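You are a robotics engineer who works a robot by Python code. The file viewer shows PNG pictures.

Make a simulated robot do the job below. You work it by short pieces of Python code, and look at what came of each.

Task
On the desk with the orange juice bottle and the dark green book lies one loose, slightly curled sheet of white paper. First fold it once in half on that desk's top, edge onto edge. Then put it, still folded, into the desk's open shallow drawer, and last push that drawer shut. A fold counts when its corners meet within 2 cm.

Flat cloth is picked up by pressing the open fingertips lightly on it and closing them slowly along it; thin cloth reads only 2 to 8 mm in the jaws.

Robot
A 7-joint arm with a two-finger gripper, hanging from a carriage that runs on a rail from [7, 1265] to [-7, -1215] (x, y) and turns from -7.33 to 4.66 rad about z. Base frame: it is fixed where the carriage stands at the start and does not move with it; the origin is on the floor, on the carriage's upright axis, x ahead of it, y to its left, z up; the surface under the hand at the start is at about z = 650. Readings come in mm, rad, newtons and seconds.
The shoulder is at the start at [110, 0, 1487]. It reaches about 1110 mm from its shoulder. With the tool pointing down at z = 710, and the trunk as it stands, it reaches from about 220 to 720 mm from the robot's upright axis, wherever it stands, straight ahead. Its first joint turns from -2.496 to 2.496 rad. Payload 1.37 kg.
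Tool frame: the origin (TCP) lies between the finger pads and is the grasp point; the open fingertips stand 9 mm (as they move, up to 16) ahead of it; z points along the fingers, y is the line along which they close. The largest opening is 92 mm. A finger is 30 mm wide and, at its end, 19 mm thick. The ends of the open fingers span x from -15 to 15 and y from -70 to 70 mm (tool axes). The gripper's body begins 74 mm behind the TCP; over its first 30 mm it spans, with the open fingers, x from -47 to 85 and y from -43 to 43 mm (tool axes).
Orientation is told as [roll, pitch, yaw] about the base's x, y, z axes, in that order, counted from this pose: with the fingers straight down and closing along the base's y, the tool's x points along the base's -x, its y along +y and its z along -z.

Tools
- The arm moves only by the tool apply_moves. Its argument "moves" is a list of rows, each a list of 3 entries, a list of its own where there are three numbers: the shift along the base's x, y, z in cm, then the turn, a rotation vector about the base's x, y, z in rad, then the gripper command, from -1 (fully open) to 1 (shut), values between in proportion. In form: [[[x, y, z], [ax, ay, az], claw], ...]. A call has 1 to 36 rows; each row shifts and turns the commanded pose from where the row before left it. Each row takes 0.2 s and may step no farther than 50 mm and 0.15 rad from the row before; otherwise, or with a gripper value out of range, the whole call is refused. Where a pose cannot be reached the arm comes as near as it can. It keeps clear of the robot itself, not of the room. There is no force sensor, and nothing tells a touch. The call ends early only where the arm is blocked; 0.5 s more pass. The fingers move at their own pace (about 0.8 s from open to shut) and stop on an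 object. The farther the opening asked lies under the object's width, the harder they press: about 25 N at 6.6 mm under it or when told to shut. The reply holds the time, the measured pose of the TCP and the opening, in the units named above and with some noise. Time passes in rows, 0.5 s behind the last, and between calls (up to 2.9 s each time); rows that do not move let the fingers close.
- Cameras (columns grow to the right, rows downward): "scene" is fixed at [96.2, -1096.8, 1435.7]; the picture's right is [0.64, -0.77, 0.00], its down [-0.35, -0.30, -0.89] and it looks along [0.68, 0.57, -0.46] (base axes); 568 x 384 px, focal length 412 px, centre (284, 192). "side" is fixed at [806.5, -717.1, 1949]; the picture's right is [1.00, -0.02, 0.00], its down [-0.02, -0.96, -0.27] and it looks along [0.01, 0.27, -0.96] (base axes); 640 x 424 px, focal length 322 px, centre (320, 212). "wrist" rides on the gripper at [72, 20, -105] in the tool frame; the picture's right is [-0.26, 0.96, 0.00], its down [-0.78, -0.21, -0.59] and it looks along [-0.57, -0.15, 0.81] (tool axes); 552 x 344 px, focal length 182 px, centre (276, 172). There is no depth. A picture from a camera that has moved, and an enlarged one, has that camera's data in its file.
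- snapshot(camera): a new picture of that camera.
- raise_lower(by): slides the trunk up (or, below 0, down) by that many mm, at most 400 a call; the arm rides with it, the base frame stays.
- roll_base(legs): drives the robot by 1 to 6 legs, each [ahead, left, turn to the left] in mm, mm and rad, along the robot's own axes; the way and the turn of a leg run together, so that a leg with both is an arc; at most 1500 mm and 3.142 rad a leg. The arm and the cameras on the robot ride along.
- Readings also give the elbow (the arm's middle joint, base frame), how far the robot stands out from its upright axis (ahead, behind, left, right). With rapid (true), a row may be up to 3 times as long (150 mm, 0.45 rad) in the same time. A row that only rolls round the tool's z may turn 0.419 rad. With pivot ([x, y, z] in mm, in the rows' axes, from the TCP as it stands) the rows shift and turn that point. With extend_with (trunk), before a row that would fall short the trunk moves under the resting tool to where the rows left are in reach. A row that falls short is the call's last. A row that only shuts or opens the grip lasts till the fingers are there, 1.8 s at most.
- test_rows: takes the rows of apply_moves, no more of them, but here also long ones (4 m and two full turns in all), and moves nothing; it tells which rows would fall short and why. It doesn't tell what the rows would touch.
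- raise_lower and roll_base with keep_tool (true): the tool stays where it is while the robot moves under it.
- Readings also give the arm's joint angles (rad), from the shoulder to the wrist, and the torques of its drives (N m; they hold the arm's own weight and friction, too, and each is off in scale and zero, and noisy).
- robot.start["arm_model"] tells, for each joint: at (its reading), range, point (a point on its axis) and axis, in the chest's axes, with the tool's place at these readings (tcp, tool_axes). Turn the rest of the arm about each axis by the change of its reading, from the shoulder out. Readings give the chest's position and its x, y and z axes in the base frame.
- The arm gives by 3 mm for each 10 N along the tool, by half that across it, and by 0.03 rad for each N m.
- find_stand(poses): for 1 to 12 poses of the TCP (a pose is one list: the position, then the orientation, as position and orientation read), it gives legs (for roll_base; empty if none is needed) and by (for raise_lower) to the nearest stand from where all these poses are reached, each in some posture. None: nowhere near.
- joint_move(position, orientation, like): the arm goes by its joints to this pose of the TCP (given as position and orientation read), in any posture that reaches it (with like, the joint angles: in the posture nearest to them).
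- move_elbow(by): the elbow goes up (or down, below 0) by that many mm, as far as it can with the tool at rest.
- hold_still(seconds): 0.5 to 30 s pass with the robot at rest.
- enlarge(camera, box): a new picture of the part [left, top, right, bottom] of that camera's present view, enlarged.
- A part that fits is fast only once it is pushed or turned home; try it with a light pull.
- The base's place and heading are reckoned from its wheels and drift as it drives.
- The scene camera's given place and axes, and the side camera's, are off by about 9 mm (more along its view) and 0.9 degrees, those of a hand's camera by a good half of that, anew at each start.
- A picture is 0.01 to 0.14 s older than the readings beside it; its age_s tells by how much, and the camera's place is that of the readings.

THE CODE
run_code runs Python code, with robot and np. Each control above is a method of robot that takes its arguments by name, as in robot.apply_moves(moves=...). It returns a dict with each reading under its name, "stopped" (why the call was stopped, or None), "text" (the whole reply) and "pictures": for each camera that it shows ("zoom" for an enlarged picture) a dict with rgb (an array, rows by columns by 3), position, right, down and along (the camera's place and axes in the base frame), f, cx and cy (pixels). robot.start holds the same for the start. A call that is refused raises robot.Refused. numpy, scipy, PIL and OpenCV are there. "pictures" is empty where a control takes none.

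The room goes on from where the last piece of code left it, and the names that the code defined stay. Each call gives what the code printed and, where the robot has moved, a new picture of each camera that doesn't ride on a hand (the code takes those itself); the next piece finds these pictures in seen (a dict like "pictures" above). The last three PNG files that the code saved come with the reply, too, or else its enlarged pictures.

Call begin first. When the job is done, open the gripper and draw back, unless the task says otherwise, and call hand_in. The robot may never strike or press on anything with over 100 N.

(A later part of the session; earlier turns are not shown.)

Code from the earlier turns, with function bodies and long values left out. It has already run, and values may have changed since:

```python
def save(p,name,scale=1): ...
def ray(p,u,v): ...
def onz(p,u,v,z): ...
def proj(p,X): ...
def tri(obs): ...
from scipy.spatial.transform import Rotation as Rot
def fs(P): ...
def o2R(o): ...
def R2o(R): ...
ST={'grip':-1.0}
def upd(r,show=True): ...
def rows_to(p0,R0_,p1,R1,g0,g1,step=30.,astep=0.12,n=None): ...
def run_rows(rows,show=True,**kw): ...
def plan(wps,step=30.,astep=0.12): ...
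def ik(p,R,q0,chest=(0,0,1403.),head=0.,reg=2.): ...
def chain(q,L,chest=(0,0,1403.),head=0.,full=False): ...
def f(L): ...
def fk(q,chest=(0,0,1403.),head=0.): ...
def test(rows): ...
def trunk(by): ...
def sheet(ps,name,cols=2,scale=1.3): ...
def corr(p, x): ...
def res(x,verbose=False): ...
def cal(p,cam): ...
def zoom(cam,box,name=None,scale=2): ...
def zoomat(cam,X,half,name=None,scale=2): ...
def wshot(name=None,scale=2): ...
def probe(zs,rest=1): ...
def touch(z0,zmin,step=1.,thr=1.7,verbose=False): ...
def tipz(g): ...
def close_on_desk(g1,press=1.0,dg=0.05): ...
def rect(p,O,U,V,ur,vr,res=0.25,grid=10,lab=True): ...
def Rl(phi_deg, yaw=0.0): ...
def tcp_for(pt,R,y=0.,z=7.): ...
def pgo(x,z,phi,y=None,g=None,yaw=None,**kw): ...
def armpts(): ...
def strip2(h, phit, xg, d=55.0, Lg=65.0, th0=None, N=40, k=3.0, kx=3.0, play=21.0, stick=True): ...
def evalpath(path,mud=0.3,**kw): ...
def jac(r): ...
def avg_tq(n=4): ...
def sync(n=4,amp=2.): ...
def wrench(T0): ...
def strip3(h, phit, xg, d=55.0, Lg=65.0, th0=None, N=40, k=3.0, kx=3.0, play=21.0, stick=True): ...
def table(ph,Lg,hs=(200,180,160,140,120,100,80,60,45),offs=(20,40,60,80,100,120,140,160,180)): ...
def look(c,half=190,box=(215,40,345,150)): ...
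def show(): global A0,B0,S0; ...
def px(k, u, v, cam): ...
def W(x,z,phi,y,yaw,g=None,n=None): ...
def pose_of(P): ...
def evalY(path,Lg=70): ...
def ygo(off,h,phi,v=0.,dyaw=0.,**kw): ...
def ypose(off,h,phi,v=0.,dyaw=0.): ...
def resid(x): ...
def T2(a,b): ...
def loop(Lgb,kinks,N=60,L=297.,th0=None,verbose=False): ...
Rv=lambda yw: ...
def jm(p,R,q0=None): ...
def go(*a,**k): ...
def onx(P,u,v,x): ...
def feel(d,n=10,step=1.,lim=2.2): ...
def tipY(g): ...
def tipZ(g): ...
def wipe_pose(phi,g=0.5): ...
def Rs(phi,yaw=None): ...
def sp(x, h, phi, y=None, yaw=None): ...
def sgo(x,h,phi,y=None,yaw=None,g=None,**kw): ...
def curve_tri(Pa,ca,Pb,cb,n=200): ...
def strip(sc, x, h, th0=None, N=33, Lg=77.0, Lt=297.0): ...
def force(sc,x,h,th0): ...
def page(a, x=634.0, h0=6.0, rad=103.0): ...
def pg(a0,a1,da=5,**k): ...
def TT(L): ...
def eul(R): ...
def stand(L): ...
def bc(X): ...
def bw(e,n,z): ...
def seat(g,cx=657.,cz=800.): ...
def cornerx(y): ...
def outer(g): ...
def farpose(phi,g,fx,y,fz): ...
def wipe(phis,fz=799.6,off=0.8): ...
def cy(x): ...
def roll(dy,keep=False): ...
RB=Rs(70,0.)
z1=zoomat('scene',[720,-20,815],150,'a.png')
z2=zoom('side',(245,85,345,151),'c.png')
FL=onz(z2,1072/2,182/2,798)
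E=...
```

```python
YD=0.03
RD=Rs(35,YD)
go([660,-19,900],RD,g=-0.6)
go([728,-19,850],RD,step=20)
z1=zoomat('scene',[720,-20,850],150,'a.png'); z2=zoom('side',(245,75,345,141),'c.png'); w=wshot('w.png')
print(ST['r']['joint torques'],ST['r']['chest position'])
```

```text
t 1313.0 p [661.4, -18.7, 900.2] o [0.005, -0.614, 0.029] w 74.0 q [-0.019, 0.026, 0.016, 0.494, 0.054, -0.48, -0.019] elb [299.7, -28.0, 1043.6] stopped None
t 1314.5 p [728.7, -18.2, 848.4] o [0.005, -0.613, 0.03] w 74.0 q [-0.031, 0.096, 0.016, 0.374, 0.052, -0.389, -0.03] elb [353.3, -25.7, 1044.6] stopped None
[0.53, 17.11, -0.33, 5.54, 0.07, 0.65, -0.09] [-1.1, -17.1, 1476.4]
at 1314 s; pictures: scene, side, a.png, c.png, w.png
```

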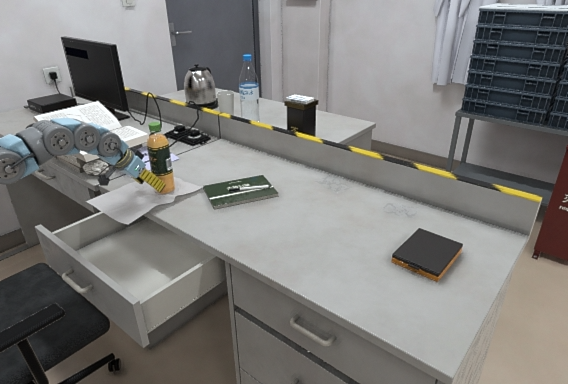

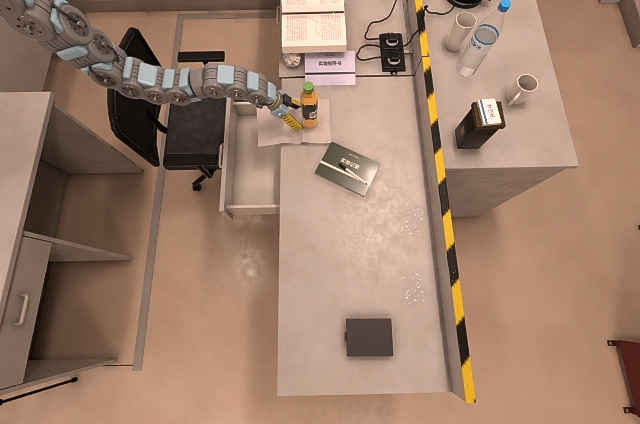

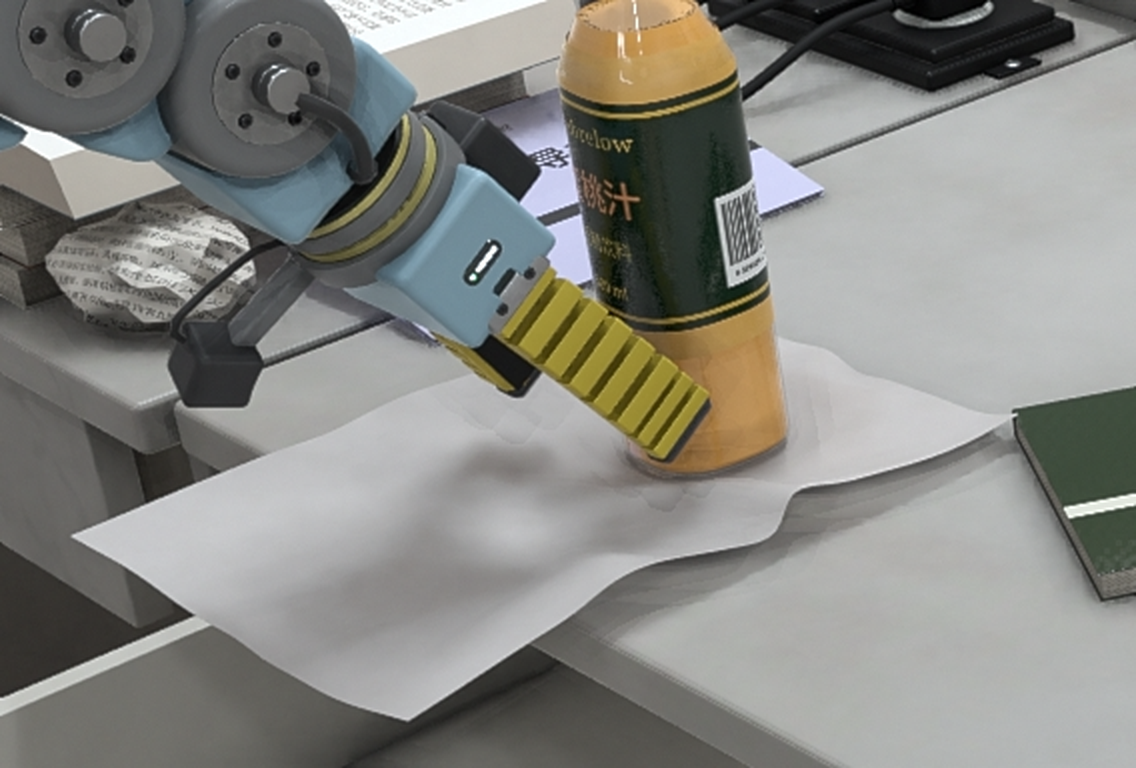

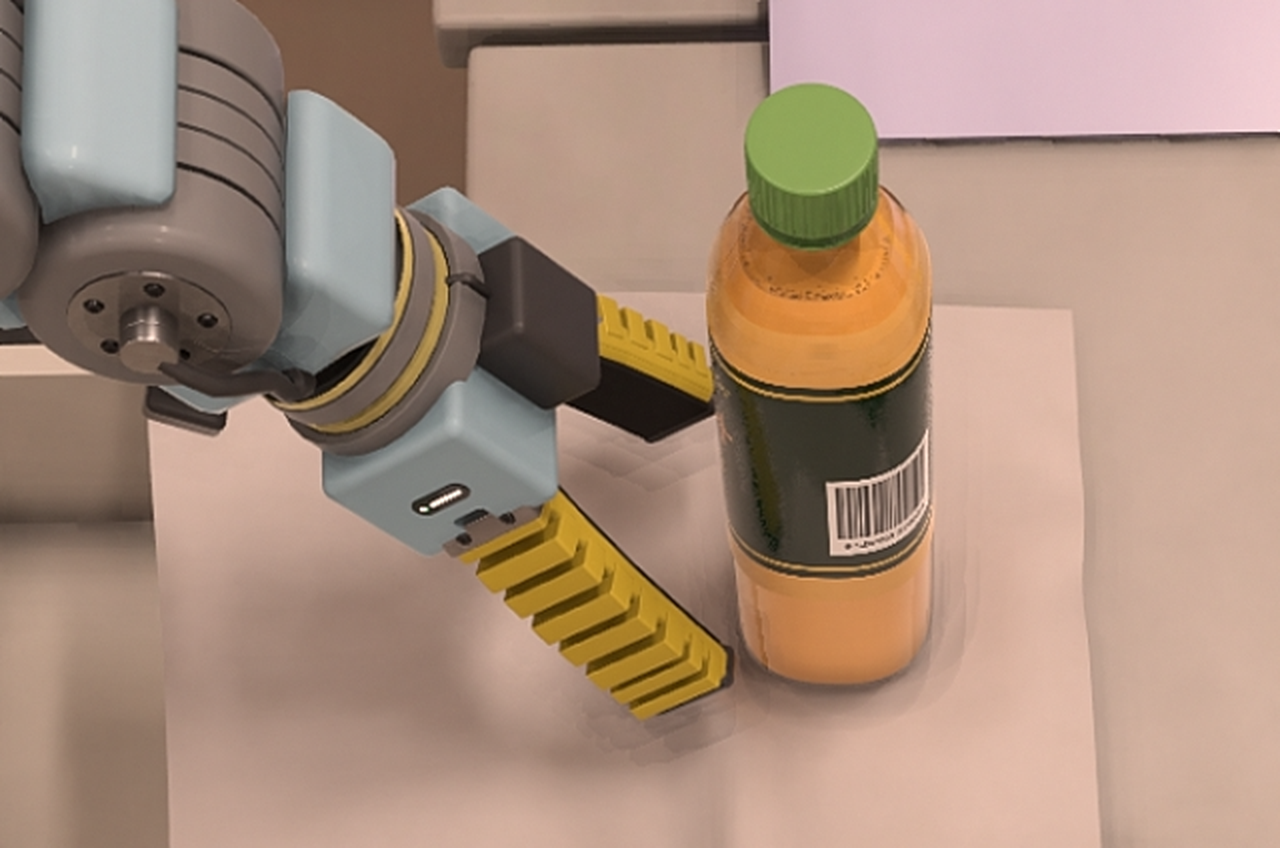

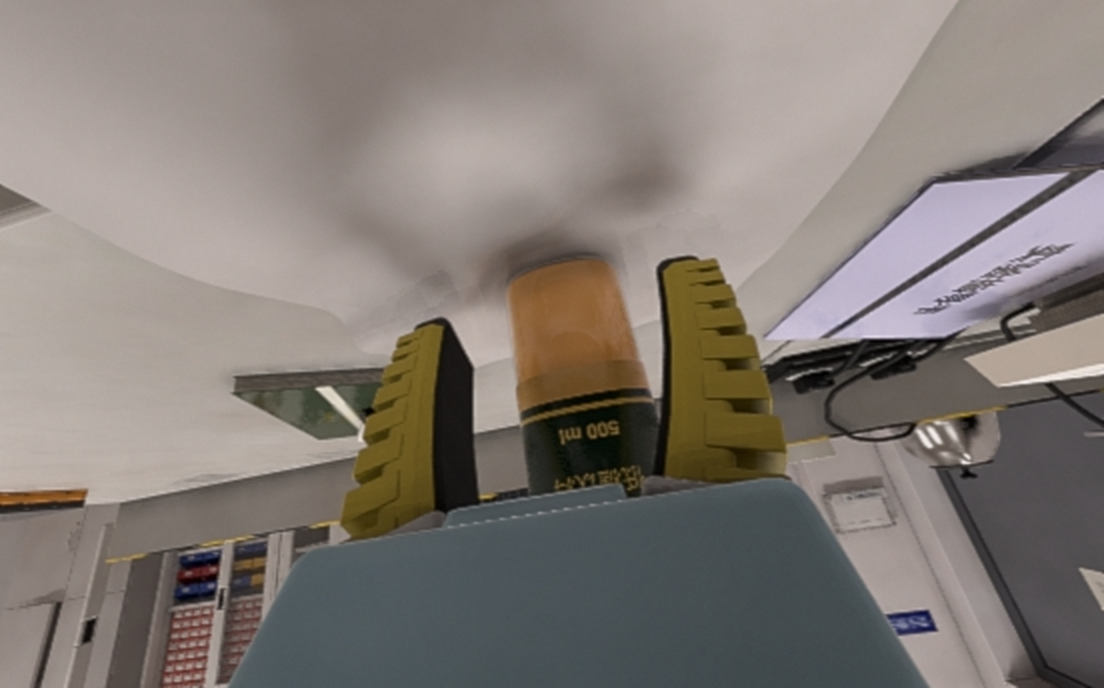

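```python
print(TT([((522,396),(653,440)),((662,461),(648,720))]))
print(ST['p']+ST['R']@np.array([15,tipY(-0.6),tipZ(-0.6)]), ST['p']+ST['R']@np.array([15,-outer(-0.6)[0],outer(-0.6)[1]]))
go([732,-19,828],RD,step=10); t0=np.array(ST['r']['joint torques'])
for z in (824,822,821,820,819,818,817,816):
    go([732,-19,z],RD,n=1,show=False); d=np.array(ST['r']['joint torques'])-t0; print(z,ST['p'],d.round(2))
    if d[1]<-9: break
z1=zoomat('scene',[720,-20,850],150,'a.png'); z2=zoom('side',(245,85,345,151),'c.png')
```

```text
[[724.1  23.5 829.6   0.2]
 [721.8 -74.9 832.9   1.2]]
[[724.1  23.5 829.6]
 [721.8 -74.9 832.9]]
[722.753  24.608 828.953] [724.779 -72.684 830.223]
t 1315.6 p [732.2, -17.7, 827.2] o [0.006, -0.616, 0.03] w 74.0 q [-0.033, 0.103, 0.016, 0.344, 0.054, -0.358, -0.033] elb [357.5, -24.3, 1041.8] stopped None
824 [732.6 -19.5 822.4] [ 0.22  1.06  0.05  0.64  0.1   0.1  -0.05]
822 [732.1 -18.8 821.6] [ 0.17 -0.64  0.09 -1.16  0.1  -0.3   0.  ]
821 [732.1 -18.8 820. ] [-0.07 -1.9  -0.22 -1.85  0.08 -0.43  0.01]
820 [732.  -18.8 819.6] [ 0.4  -2.25 -0.26 -2.36  0.13 -0.57 -0.02]
819 [732.9 -19.1 819.2] [-0.61 -4.07 -0.92 -4.33  0.27 -1.37  0.02]
818 [733.2 -19.4 818.8] [-0.14 -6.68 -0.33 -6.71  0.22 -1.64  0.08]
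817 [731.7 -18.1 818.4] [-0.22 -7.37 -0.05 -7.61  0.14 -1.76  0.04]
816 [731.8 -18.1 818.3] [ -0.16 -10.32  -0.37 -11.34   0.14  -2.42   0.08]
at 1323 s; pictures: scene, side, a.png, c.png
```

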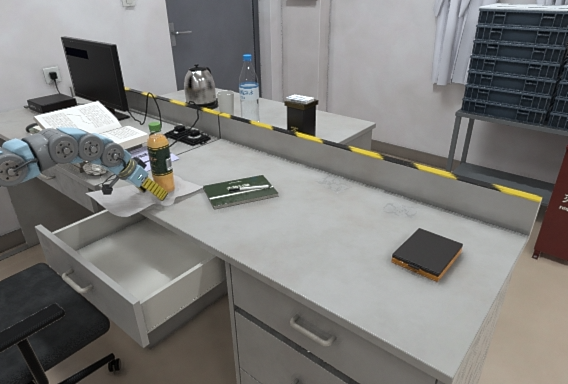

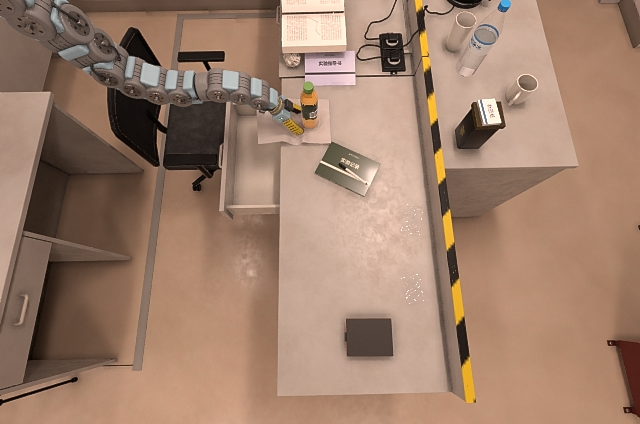

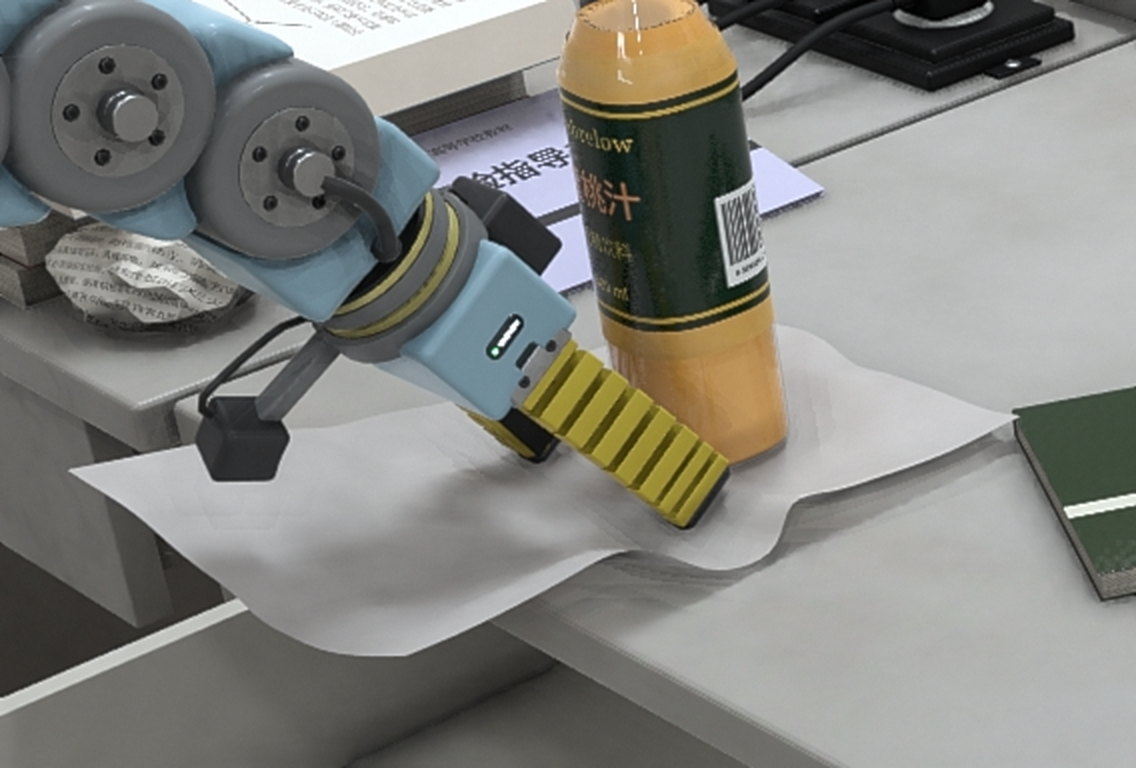

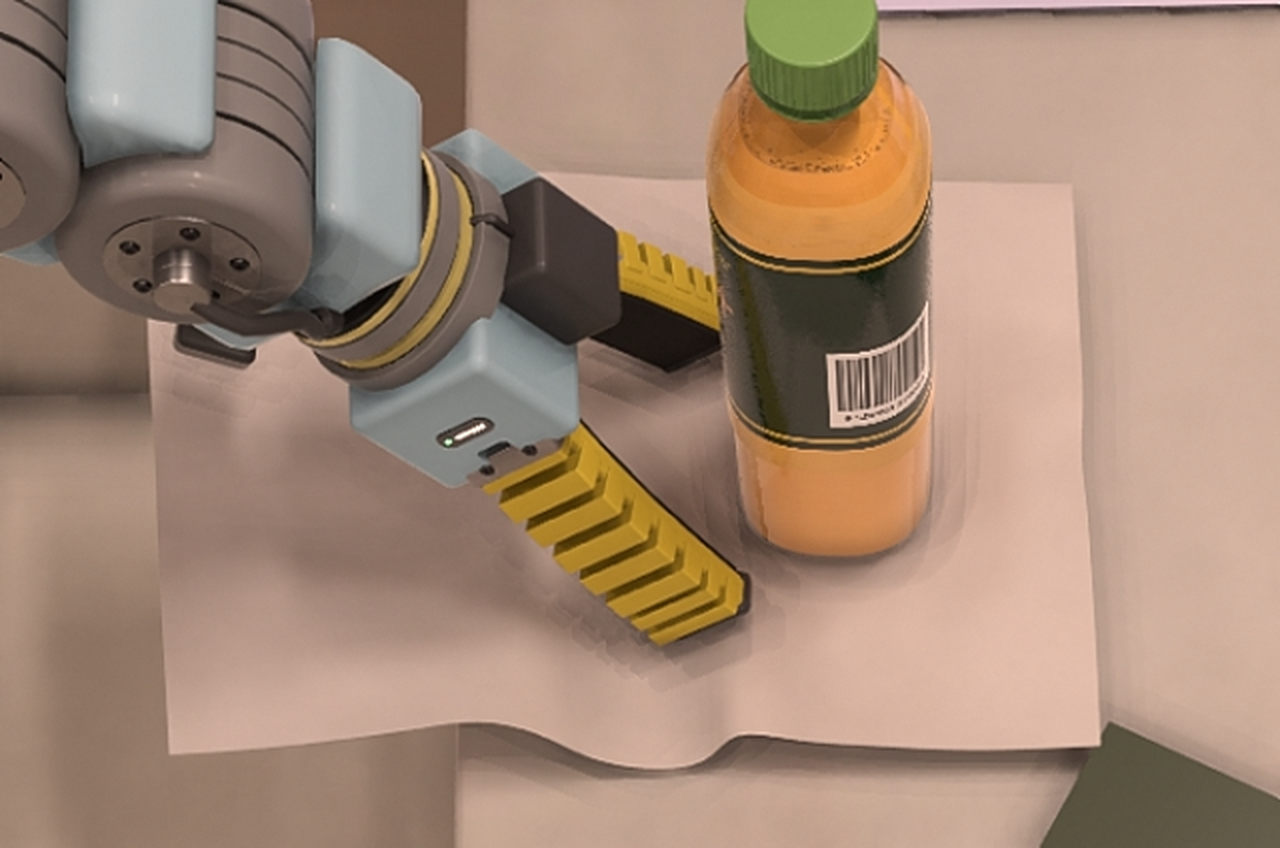

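```python
def drag(dx,dy,da,c,n):
    Rz=Rot.from_euler('z',da).as_matrix(); c=np.r_[c,0.]
    p=Rz@(ST['cp']-c)+c+[dx,dy,0]
    go(p,Rz@ST['cR'],n=n); print((np.array(ST['r']['joint torques'])-t0).round(2))
drag(-30,0,-0.064,[715.5,-19],14)
z1=zoomat('scene',[690,-20,850],150,'a.png'); z2=zoom('side',(240,85,340,151),'c.png')
```

```text
t 1325.9 p [704.1, -19.9, 818.6] o [0.002, -0.619, -0.028] w 73.8 q [-0.04, 0.073, 0.005, 0.37, -0.014, -0.36, 0.045] elb [327.9, -20.2, 1029.1] stopped None
[  0.39 -15.39  -0.06 -11.4    0.01  -4.19   0.17]
at 1326 s; pictures: scene, side, a.png, c.png
```

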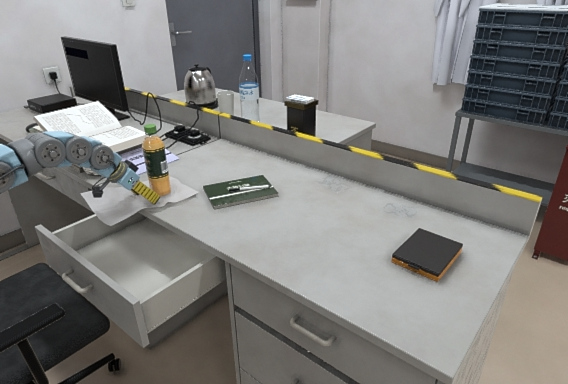

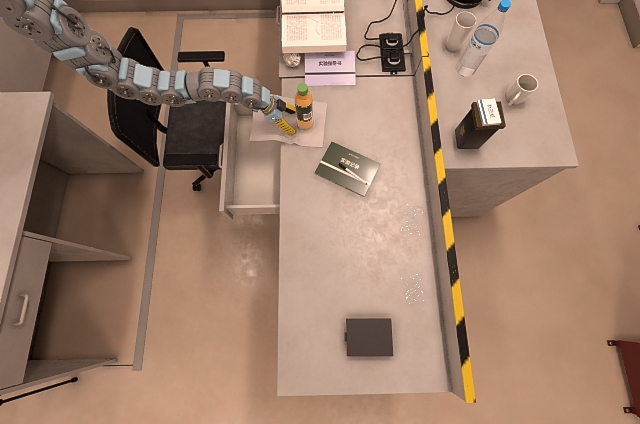

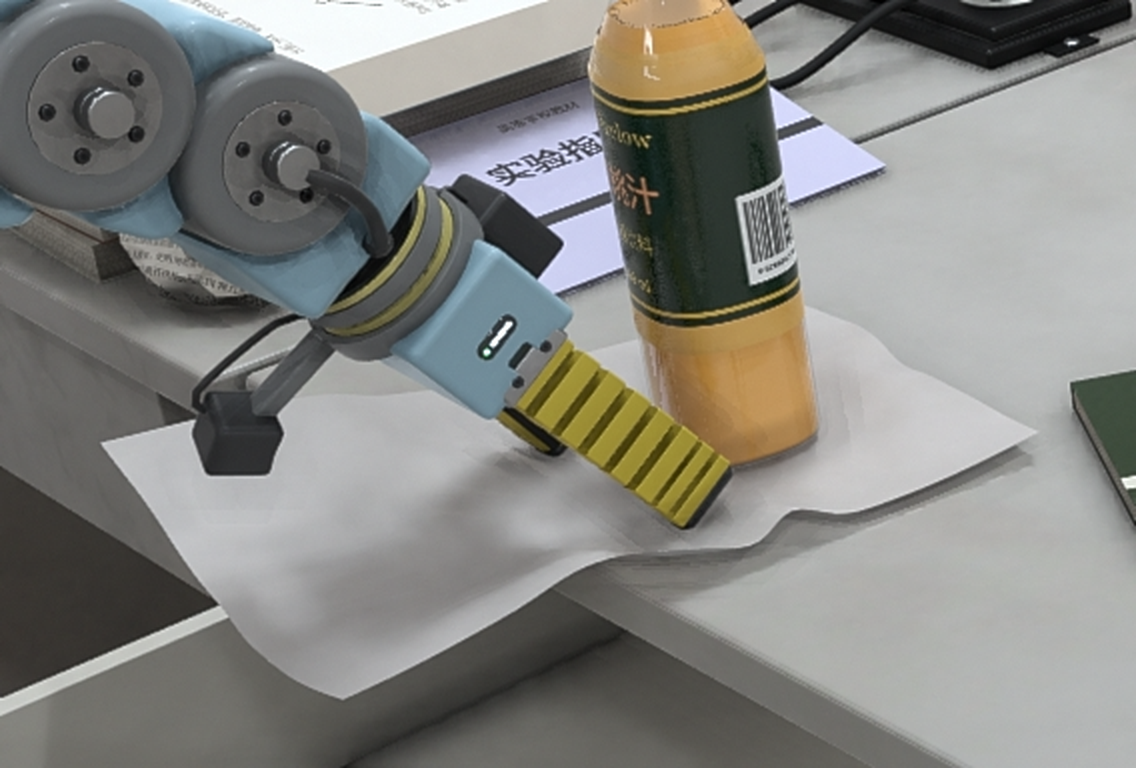

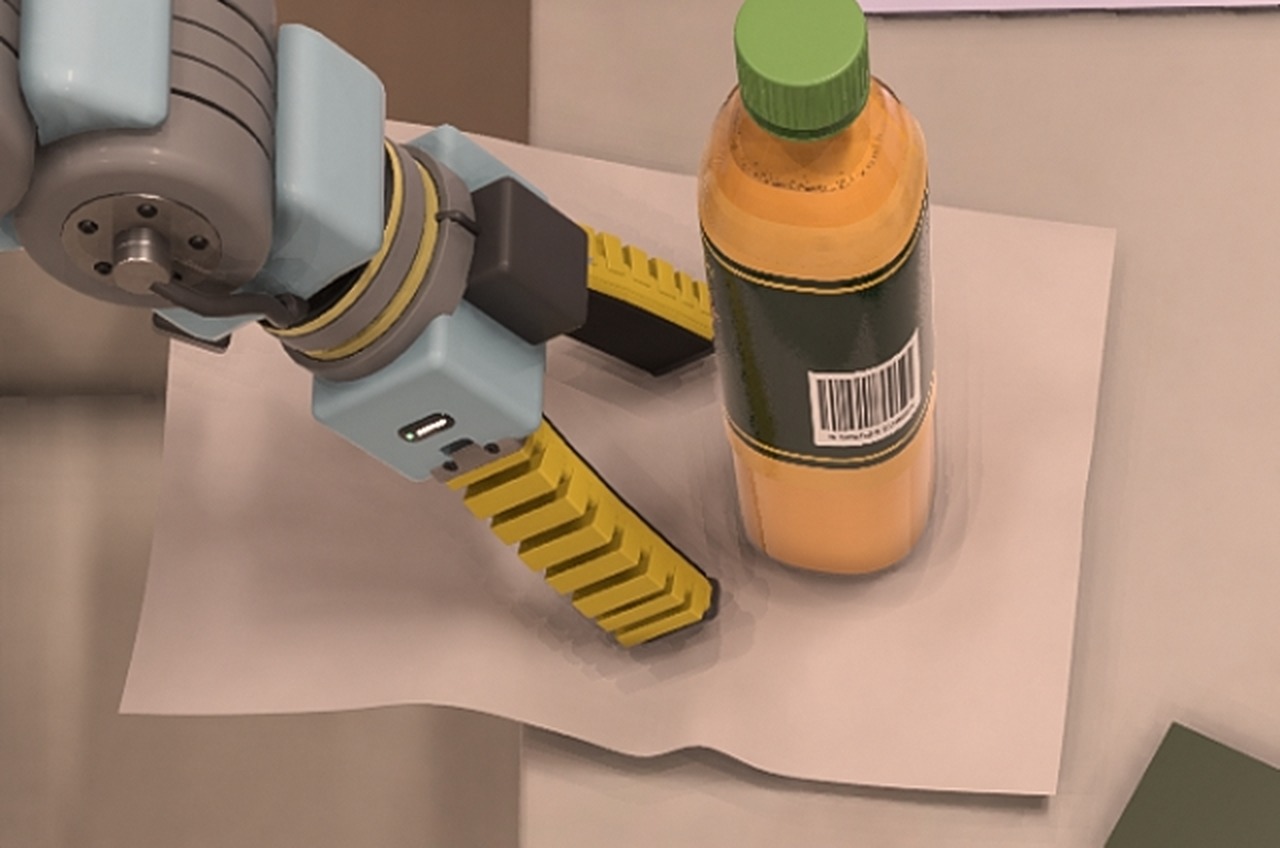

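```python
pd=ST['cp'].copy()
go(pd+[0,0,12],n=3); go(pd+[-25,0,110],Rs(45,0.))
z1=zoomat('scene',[680,-20,815],160,'a.png'); z2=zoom('side',(235,85,335,151),'c.png')
```

```text
t 1327.5 p [702.9, -21.8, 828.4] o [0.009, -0.614, -0.034] w 73.8 q [-0.035, 0.07, 0.005, 0.382, -0.009, -0.375, 0.044] elb [325.7, -17.5, 1029.5] stopped None
t 1329.0 p [676.3, -20.5, 924.2] o [0.003, -0.79, 0.003] w 73.8 q [-0.031, 0.009, 0.014, 0.501, 0.021, -0.414, 0.014] elb [276.4, -25.0, 1035.6] stopped None
at 1329 s; pictures: scene, side, a.png, c.png
```

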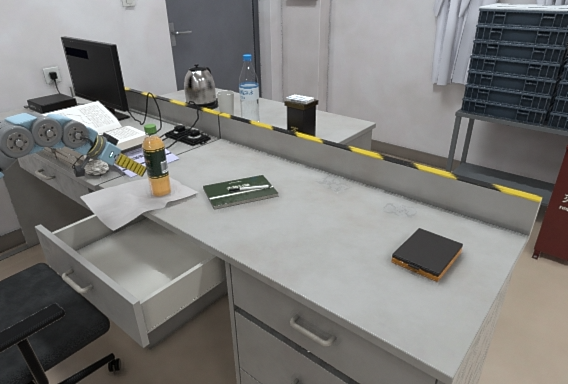

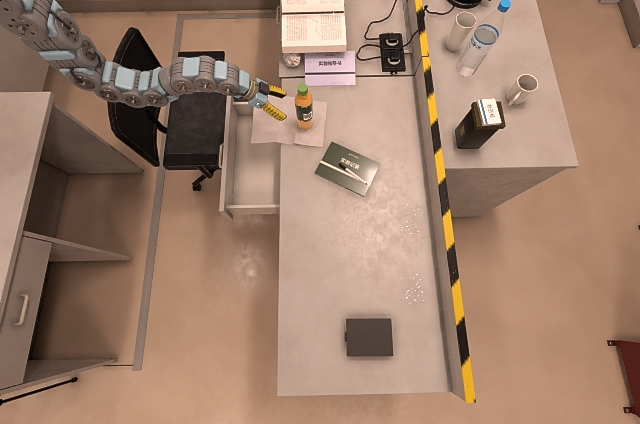

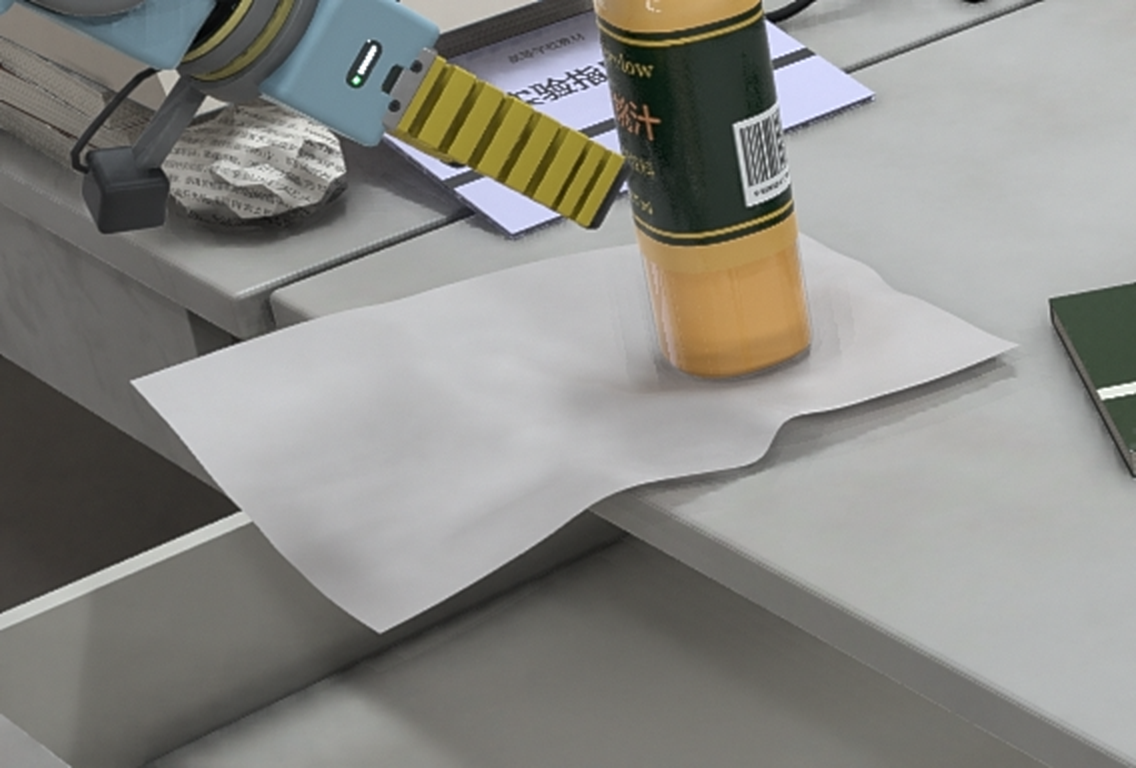

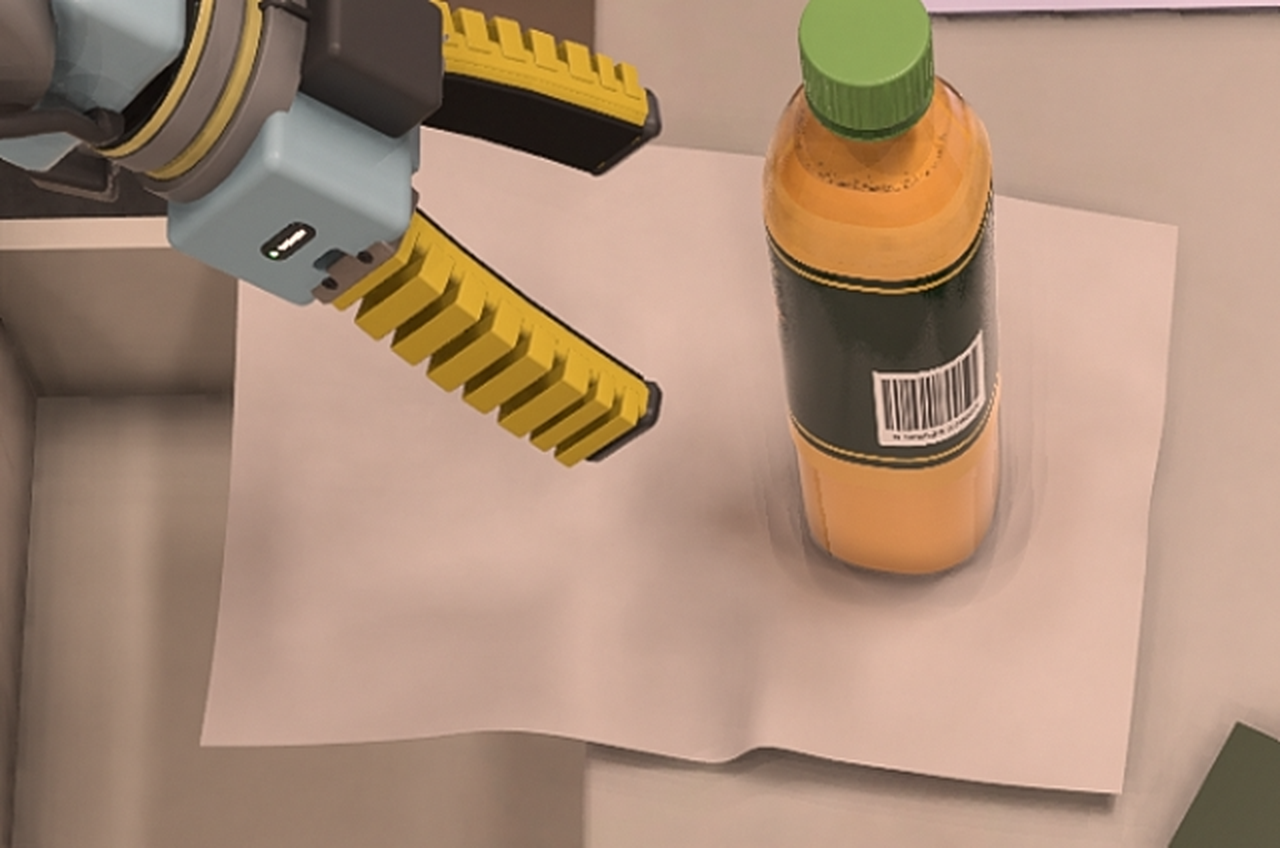

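```python
C2=TT([((380,633),(201,745)),((1019,345),(1122,794))])
FL=onz(z2,1177/2,226/2,798); print(FL)
print(tri([(z1,131/2,382/2),(wshot(),0,0)]) if False else '')
# near-left corner from the scene ray: 207 mm from the near-right corner
o,d=ray(z1,131/2,382/2)
for z in (800,810,820,830):
    X=o+d*(z-o[2])/d[2]; print(X.round(1),np.linalg.norm(X-C2[0]).round(1),np.linalg.norm(X-FL).round(1),(proj(z2,X)*2).round())
```

```text
[[ 541.1 -102.8  796.6    0. ]
 [ 825.7 -133.7  809.6    0.4]]
[849.148  72.548 798.   ]

[578.7 156.7 800. ] 262.2 283.2 [340.  17.]
[571.  136.8 810. ] 241.8 285.7 [310.  51.]
[563.3 116.8 820. ] 222.0 290.1 [278.  85.]
[555.6  96.9 830. ] 203.0 296.2 [246. 120.]
at 1329 s; pictures: none, as the robot has not moved
```

```python
def Rr(roll,R): return Rot.from_euler('x',roll).as_matrix()@R
RD=Rr(-0.015,Rs(35,-0.04))
go([712,-16,850],RD,g=-0.6,step=25); go([712,-16,828],RD,step=10)
def tq(n=3):
    return np.mean([robot.hold_still(seconds=0.5)['joint torques'] for i in range(n)],0)
t0=tq()
for z in (821,819,817,816):
    go([712,-16,z],RD,n=2,show=False); d=tq(2)-t0; print(z,ST['p'],ST['r']['orientation'],d.round(2))
z1=zoomat('scene',[690,-20,850],150,'a.png'); z2=zoom('side',(240,85,340,151),'c.png')
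```

```text
t 1330.4 p [711.4, -14.0, 847.8] o [-0.016, -0.618, -0.028] w 73.8 q [-0.058, 0.077, 0.002, 0.393, -0.052, -0.396, 0.07] elb [334.2, -12.7, 1038.3] stopped None
t 1331.3 p [714.4, -17.0, 826.9] o [-0.016, -0.618, -0.026] w 73.8 q [-0.056, 0.082, 0.002, 0.368, -0.052, -0.368, 0.072] elb [339.2, -11.8, 1033.7] stopped None
821 [712.9 -16.9 820.4] [-0.015, -0.616, -0.027] [-0.16 -0.48 -0.33 -0.73  0.08 -0.04  0.01]
819 [711.9 -16.6 818. ] [-0.016, -0.617, -0.027] [-0.1  -3.84 -0.35 -4.05  0.1  -0.99 -0.01]
817 [712.1 -16.6 817.6] [-0.015, -0.617, -0.029] [ -0.26  -9.86  -0.4  -11.23   0.14  -2.55  -0.09]
816 [712.  -17.4 818.4] [-0.008, -0.616, -0.031] [ -0.38 -12.6   -0.73 -13.93   0.13  -3.13  -0.14]
at 1341 s; pictures: scene, side, a.png, c.png
```

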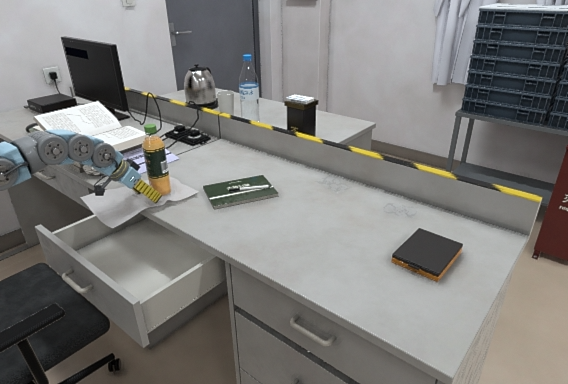

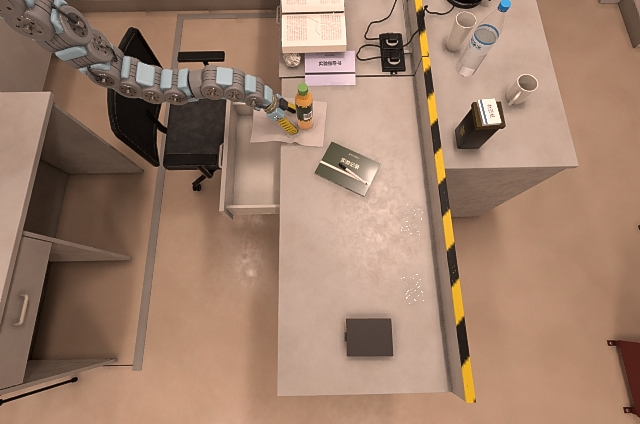

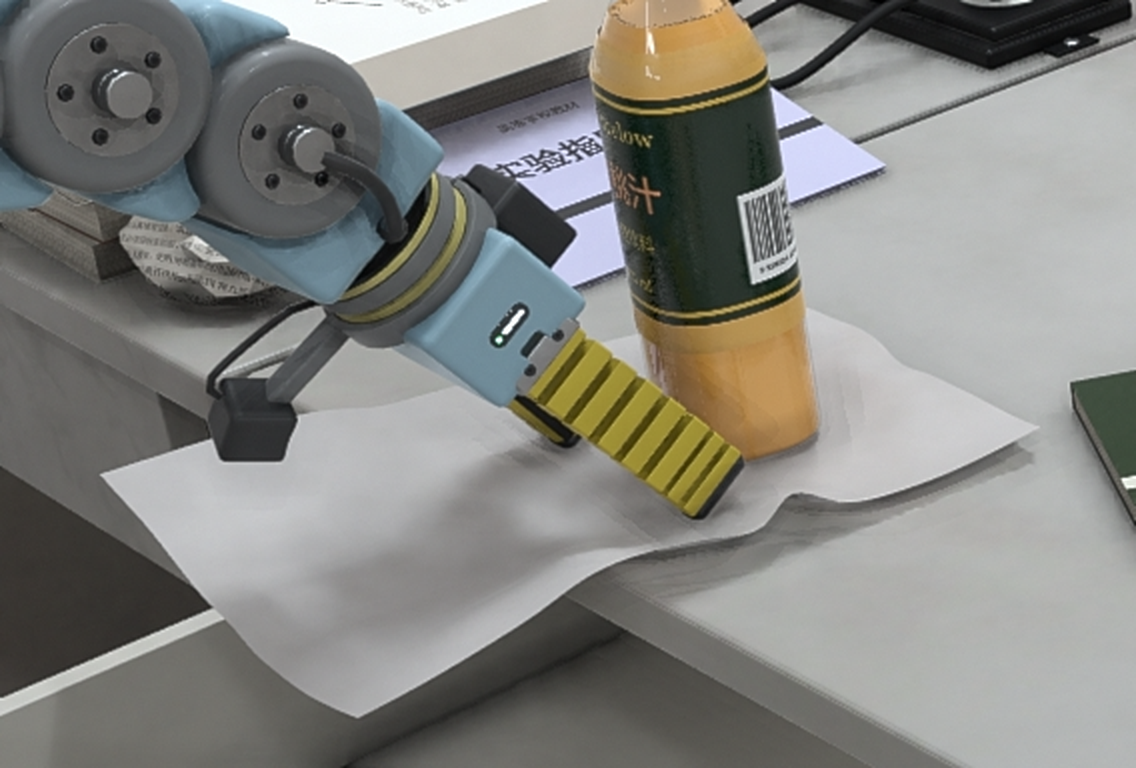

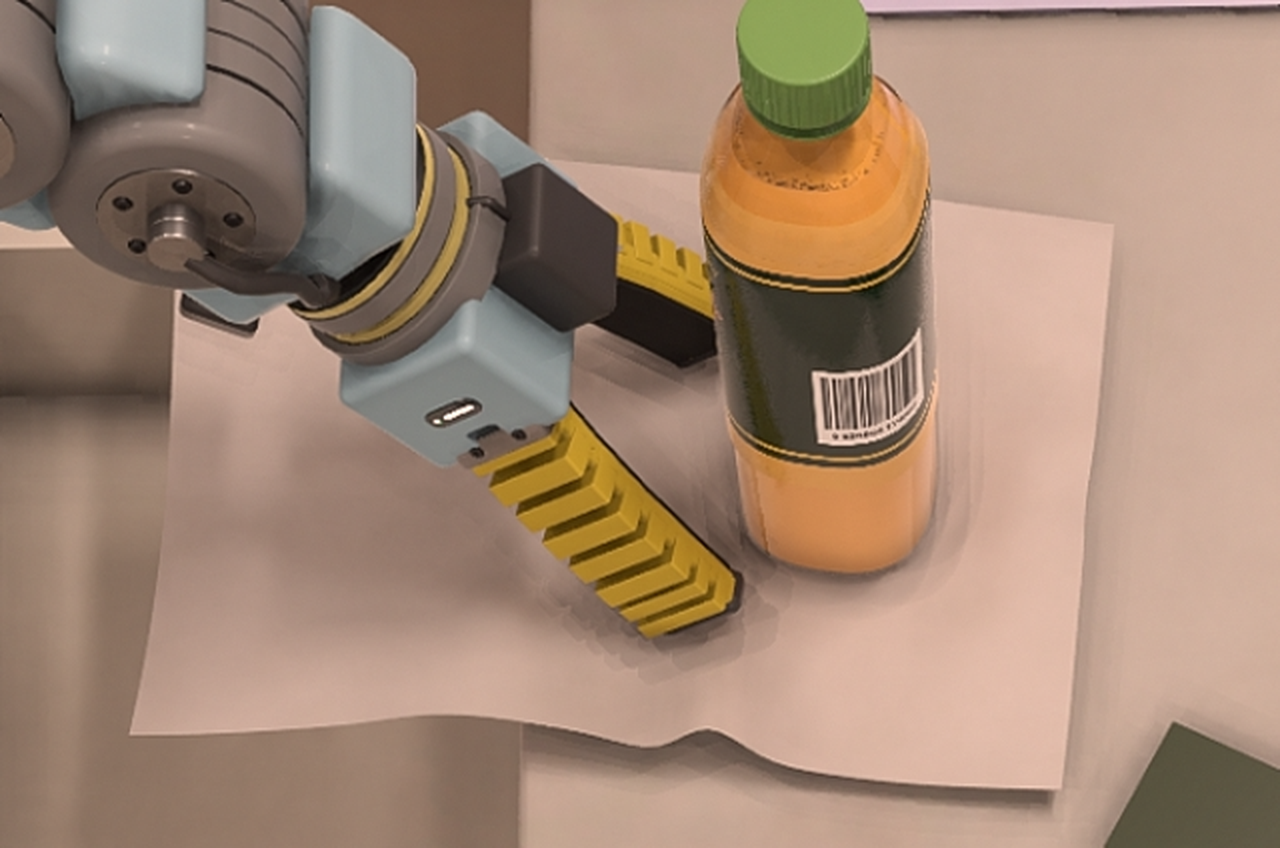

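```python
RD=Rr(-0.006,Rs(35,-0.04))
go([712,-16,815.7],RD,n=2,show=False); print((tq(2)-t0).round(2))
drag(-20,-2,0.07,[695,-16],12)
z1=zoomat('scene',[690,-20,850],150,'a.png'); z2=zoom('side',(235,85,335,151),'c.png')
```

```text
[ -0.4   -9.77  -0.82 -10.83   0.22  -2.46  -0.03]
t 1345.6 p [694.0, -17.7, 818.0] o [-0.001, -0.617, 0.035] w 74.2 q [-0.037, 0.063, 0.016, 0.38, 0.047, -0.365, -0.026] elb [321.0, -25.4, 1025.2] stopped None
[  0.   -14.14   0.74 -10.98  -0.02  -4.04   0.03]
at 1346 s; pictures: scene, side, a.png, c.png
```

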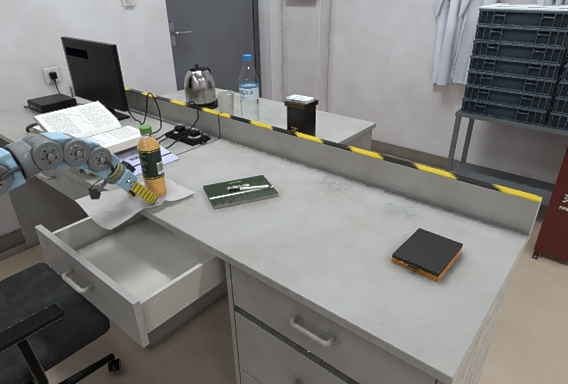

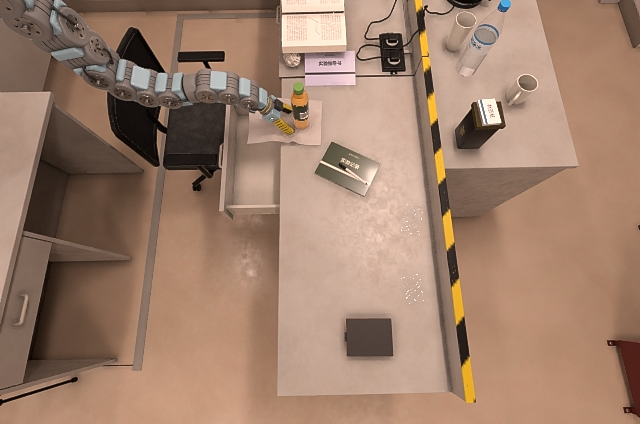

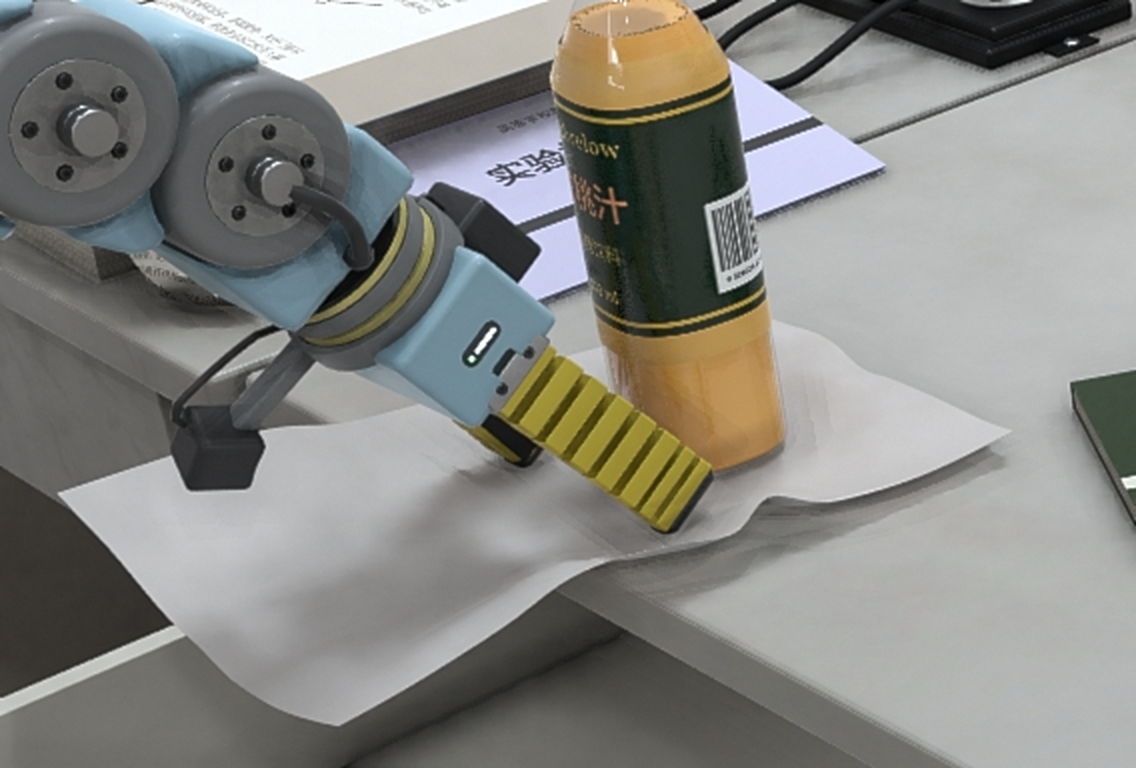

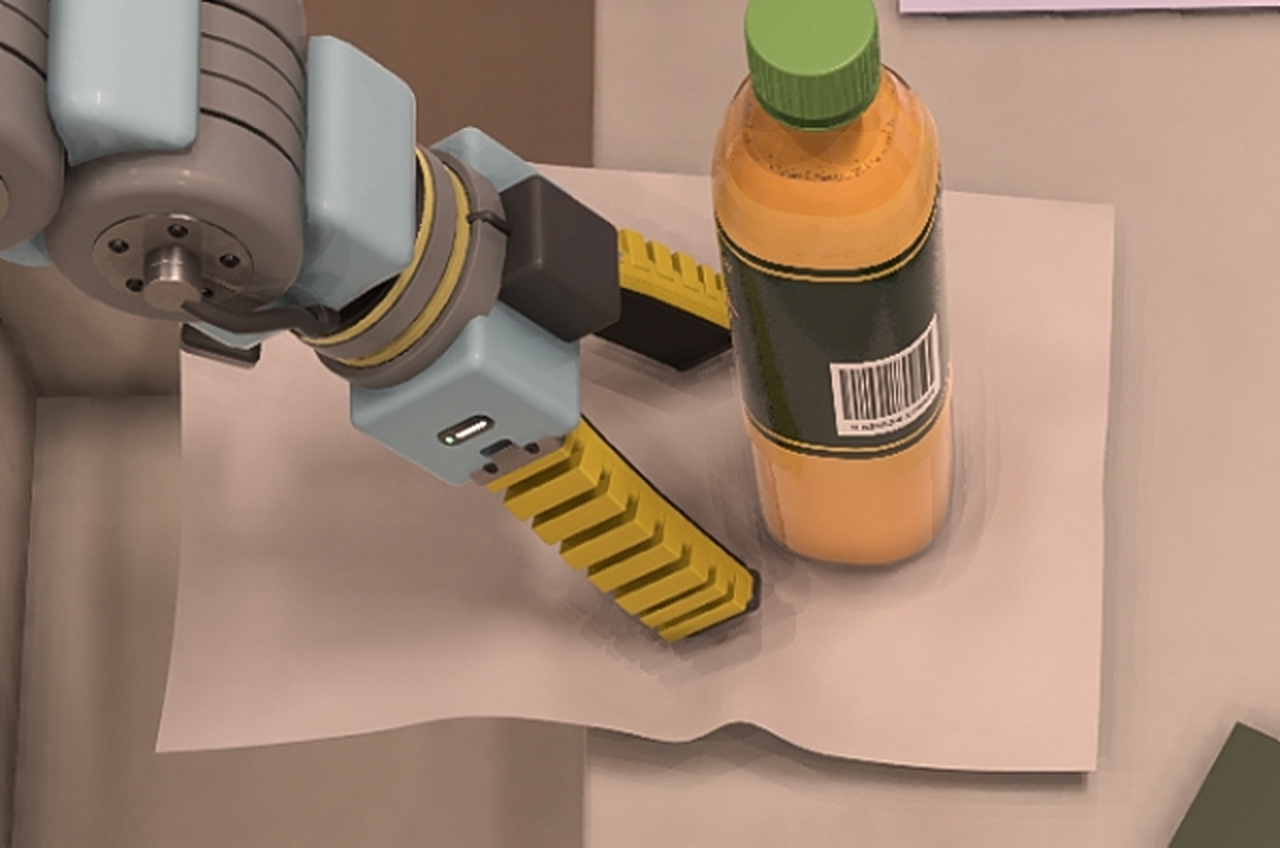

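```python
drag(-22,0,0.018,[680,-18],12)
pd=ST['cp'].copy()
go(pd+[0,0,12],n=3); go(pd+[-20,0,50],Rs(40,0.)); go([570,-17,1000],Rs(60,0.))
z1=zoomat('scene',[660,-20,810],160,'a.png'); z2=zoom('side',(230,85,330,151),'c.png')
```

```text
t 1348.8 p [673.0, -17.9, 817.3] o [-0.003, -0.617, 0.055] w 74.2 q [-0.033, 0.04, 0.021, 0.405, 0.066, -0.375, -0.045] elb [298.1, -30.9, 1021.7] stopped None
[ -0.12 -16.75  -0.12 -12.95   0.16  -4.78   0.02]
t 1349.8 p [670.7, -17.8, 829.0] o [0.0, -0.612, 0.052] w 74.2 q [-0.03, 0.038, 0.021, 0.417, 0.068, -0.391, -0.045] elb [292.6, -29.4, 1024.0] stopped None
t 1351.3 p [650.9, -16.4, 865.6] o [0.007, -0.703, -0.002] w 74.2 q [-0.035, -0.002, 0.005, 0.475, 0.005, -0.396, 0.014] elb [264.2, -23.7, 1024.2] stopped None
t 1352.9 p [571.5, -17.9, 998.2] o [0.004, -1.047, 0.0] w 74.2 q [-0.035, -0.129, 0.005, 0.627, -0.005, -0.356, 0.017] elb [140.7, -20.0, 1040.5] stopped None
at 1353 s; pictures: scene, side, a.png, c.png
```

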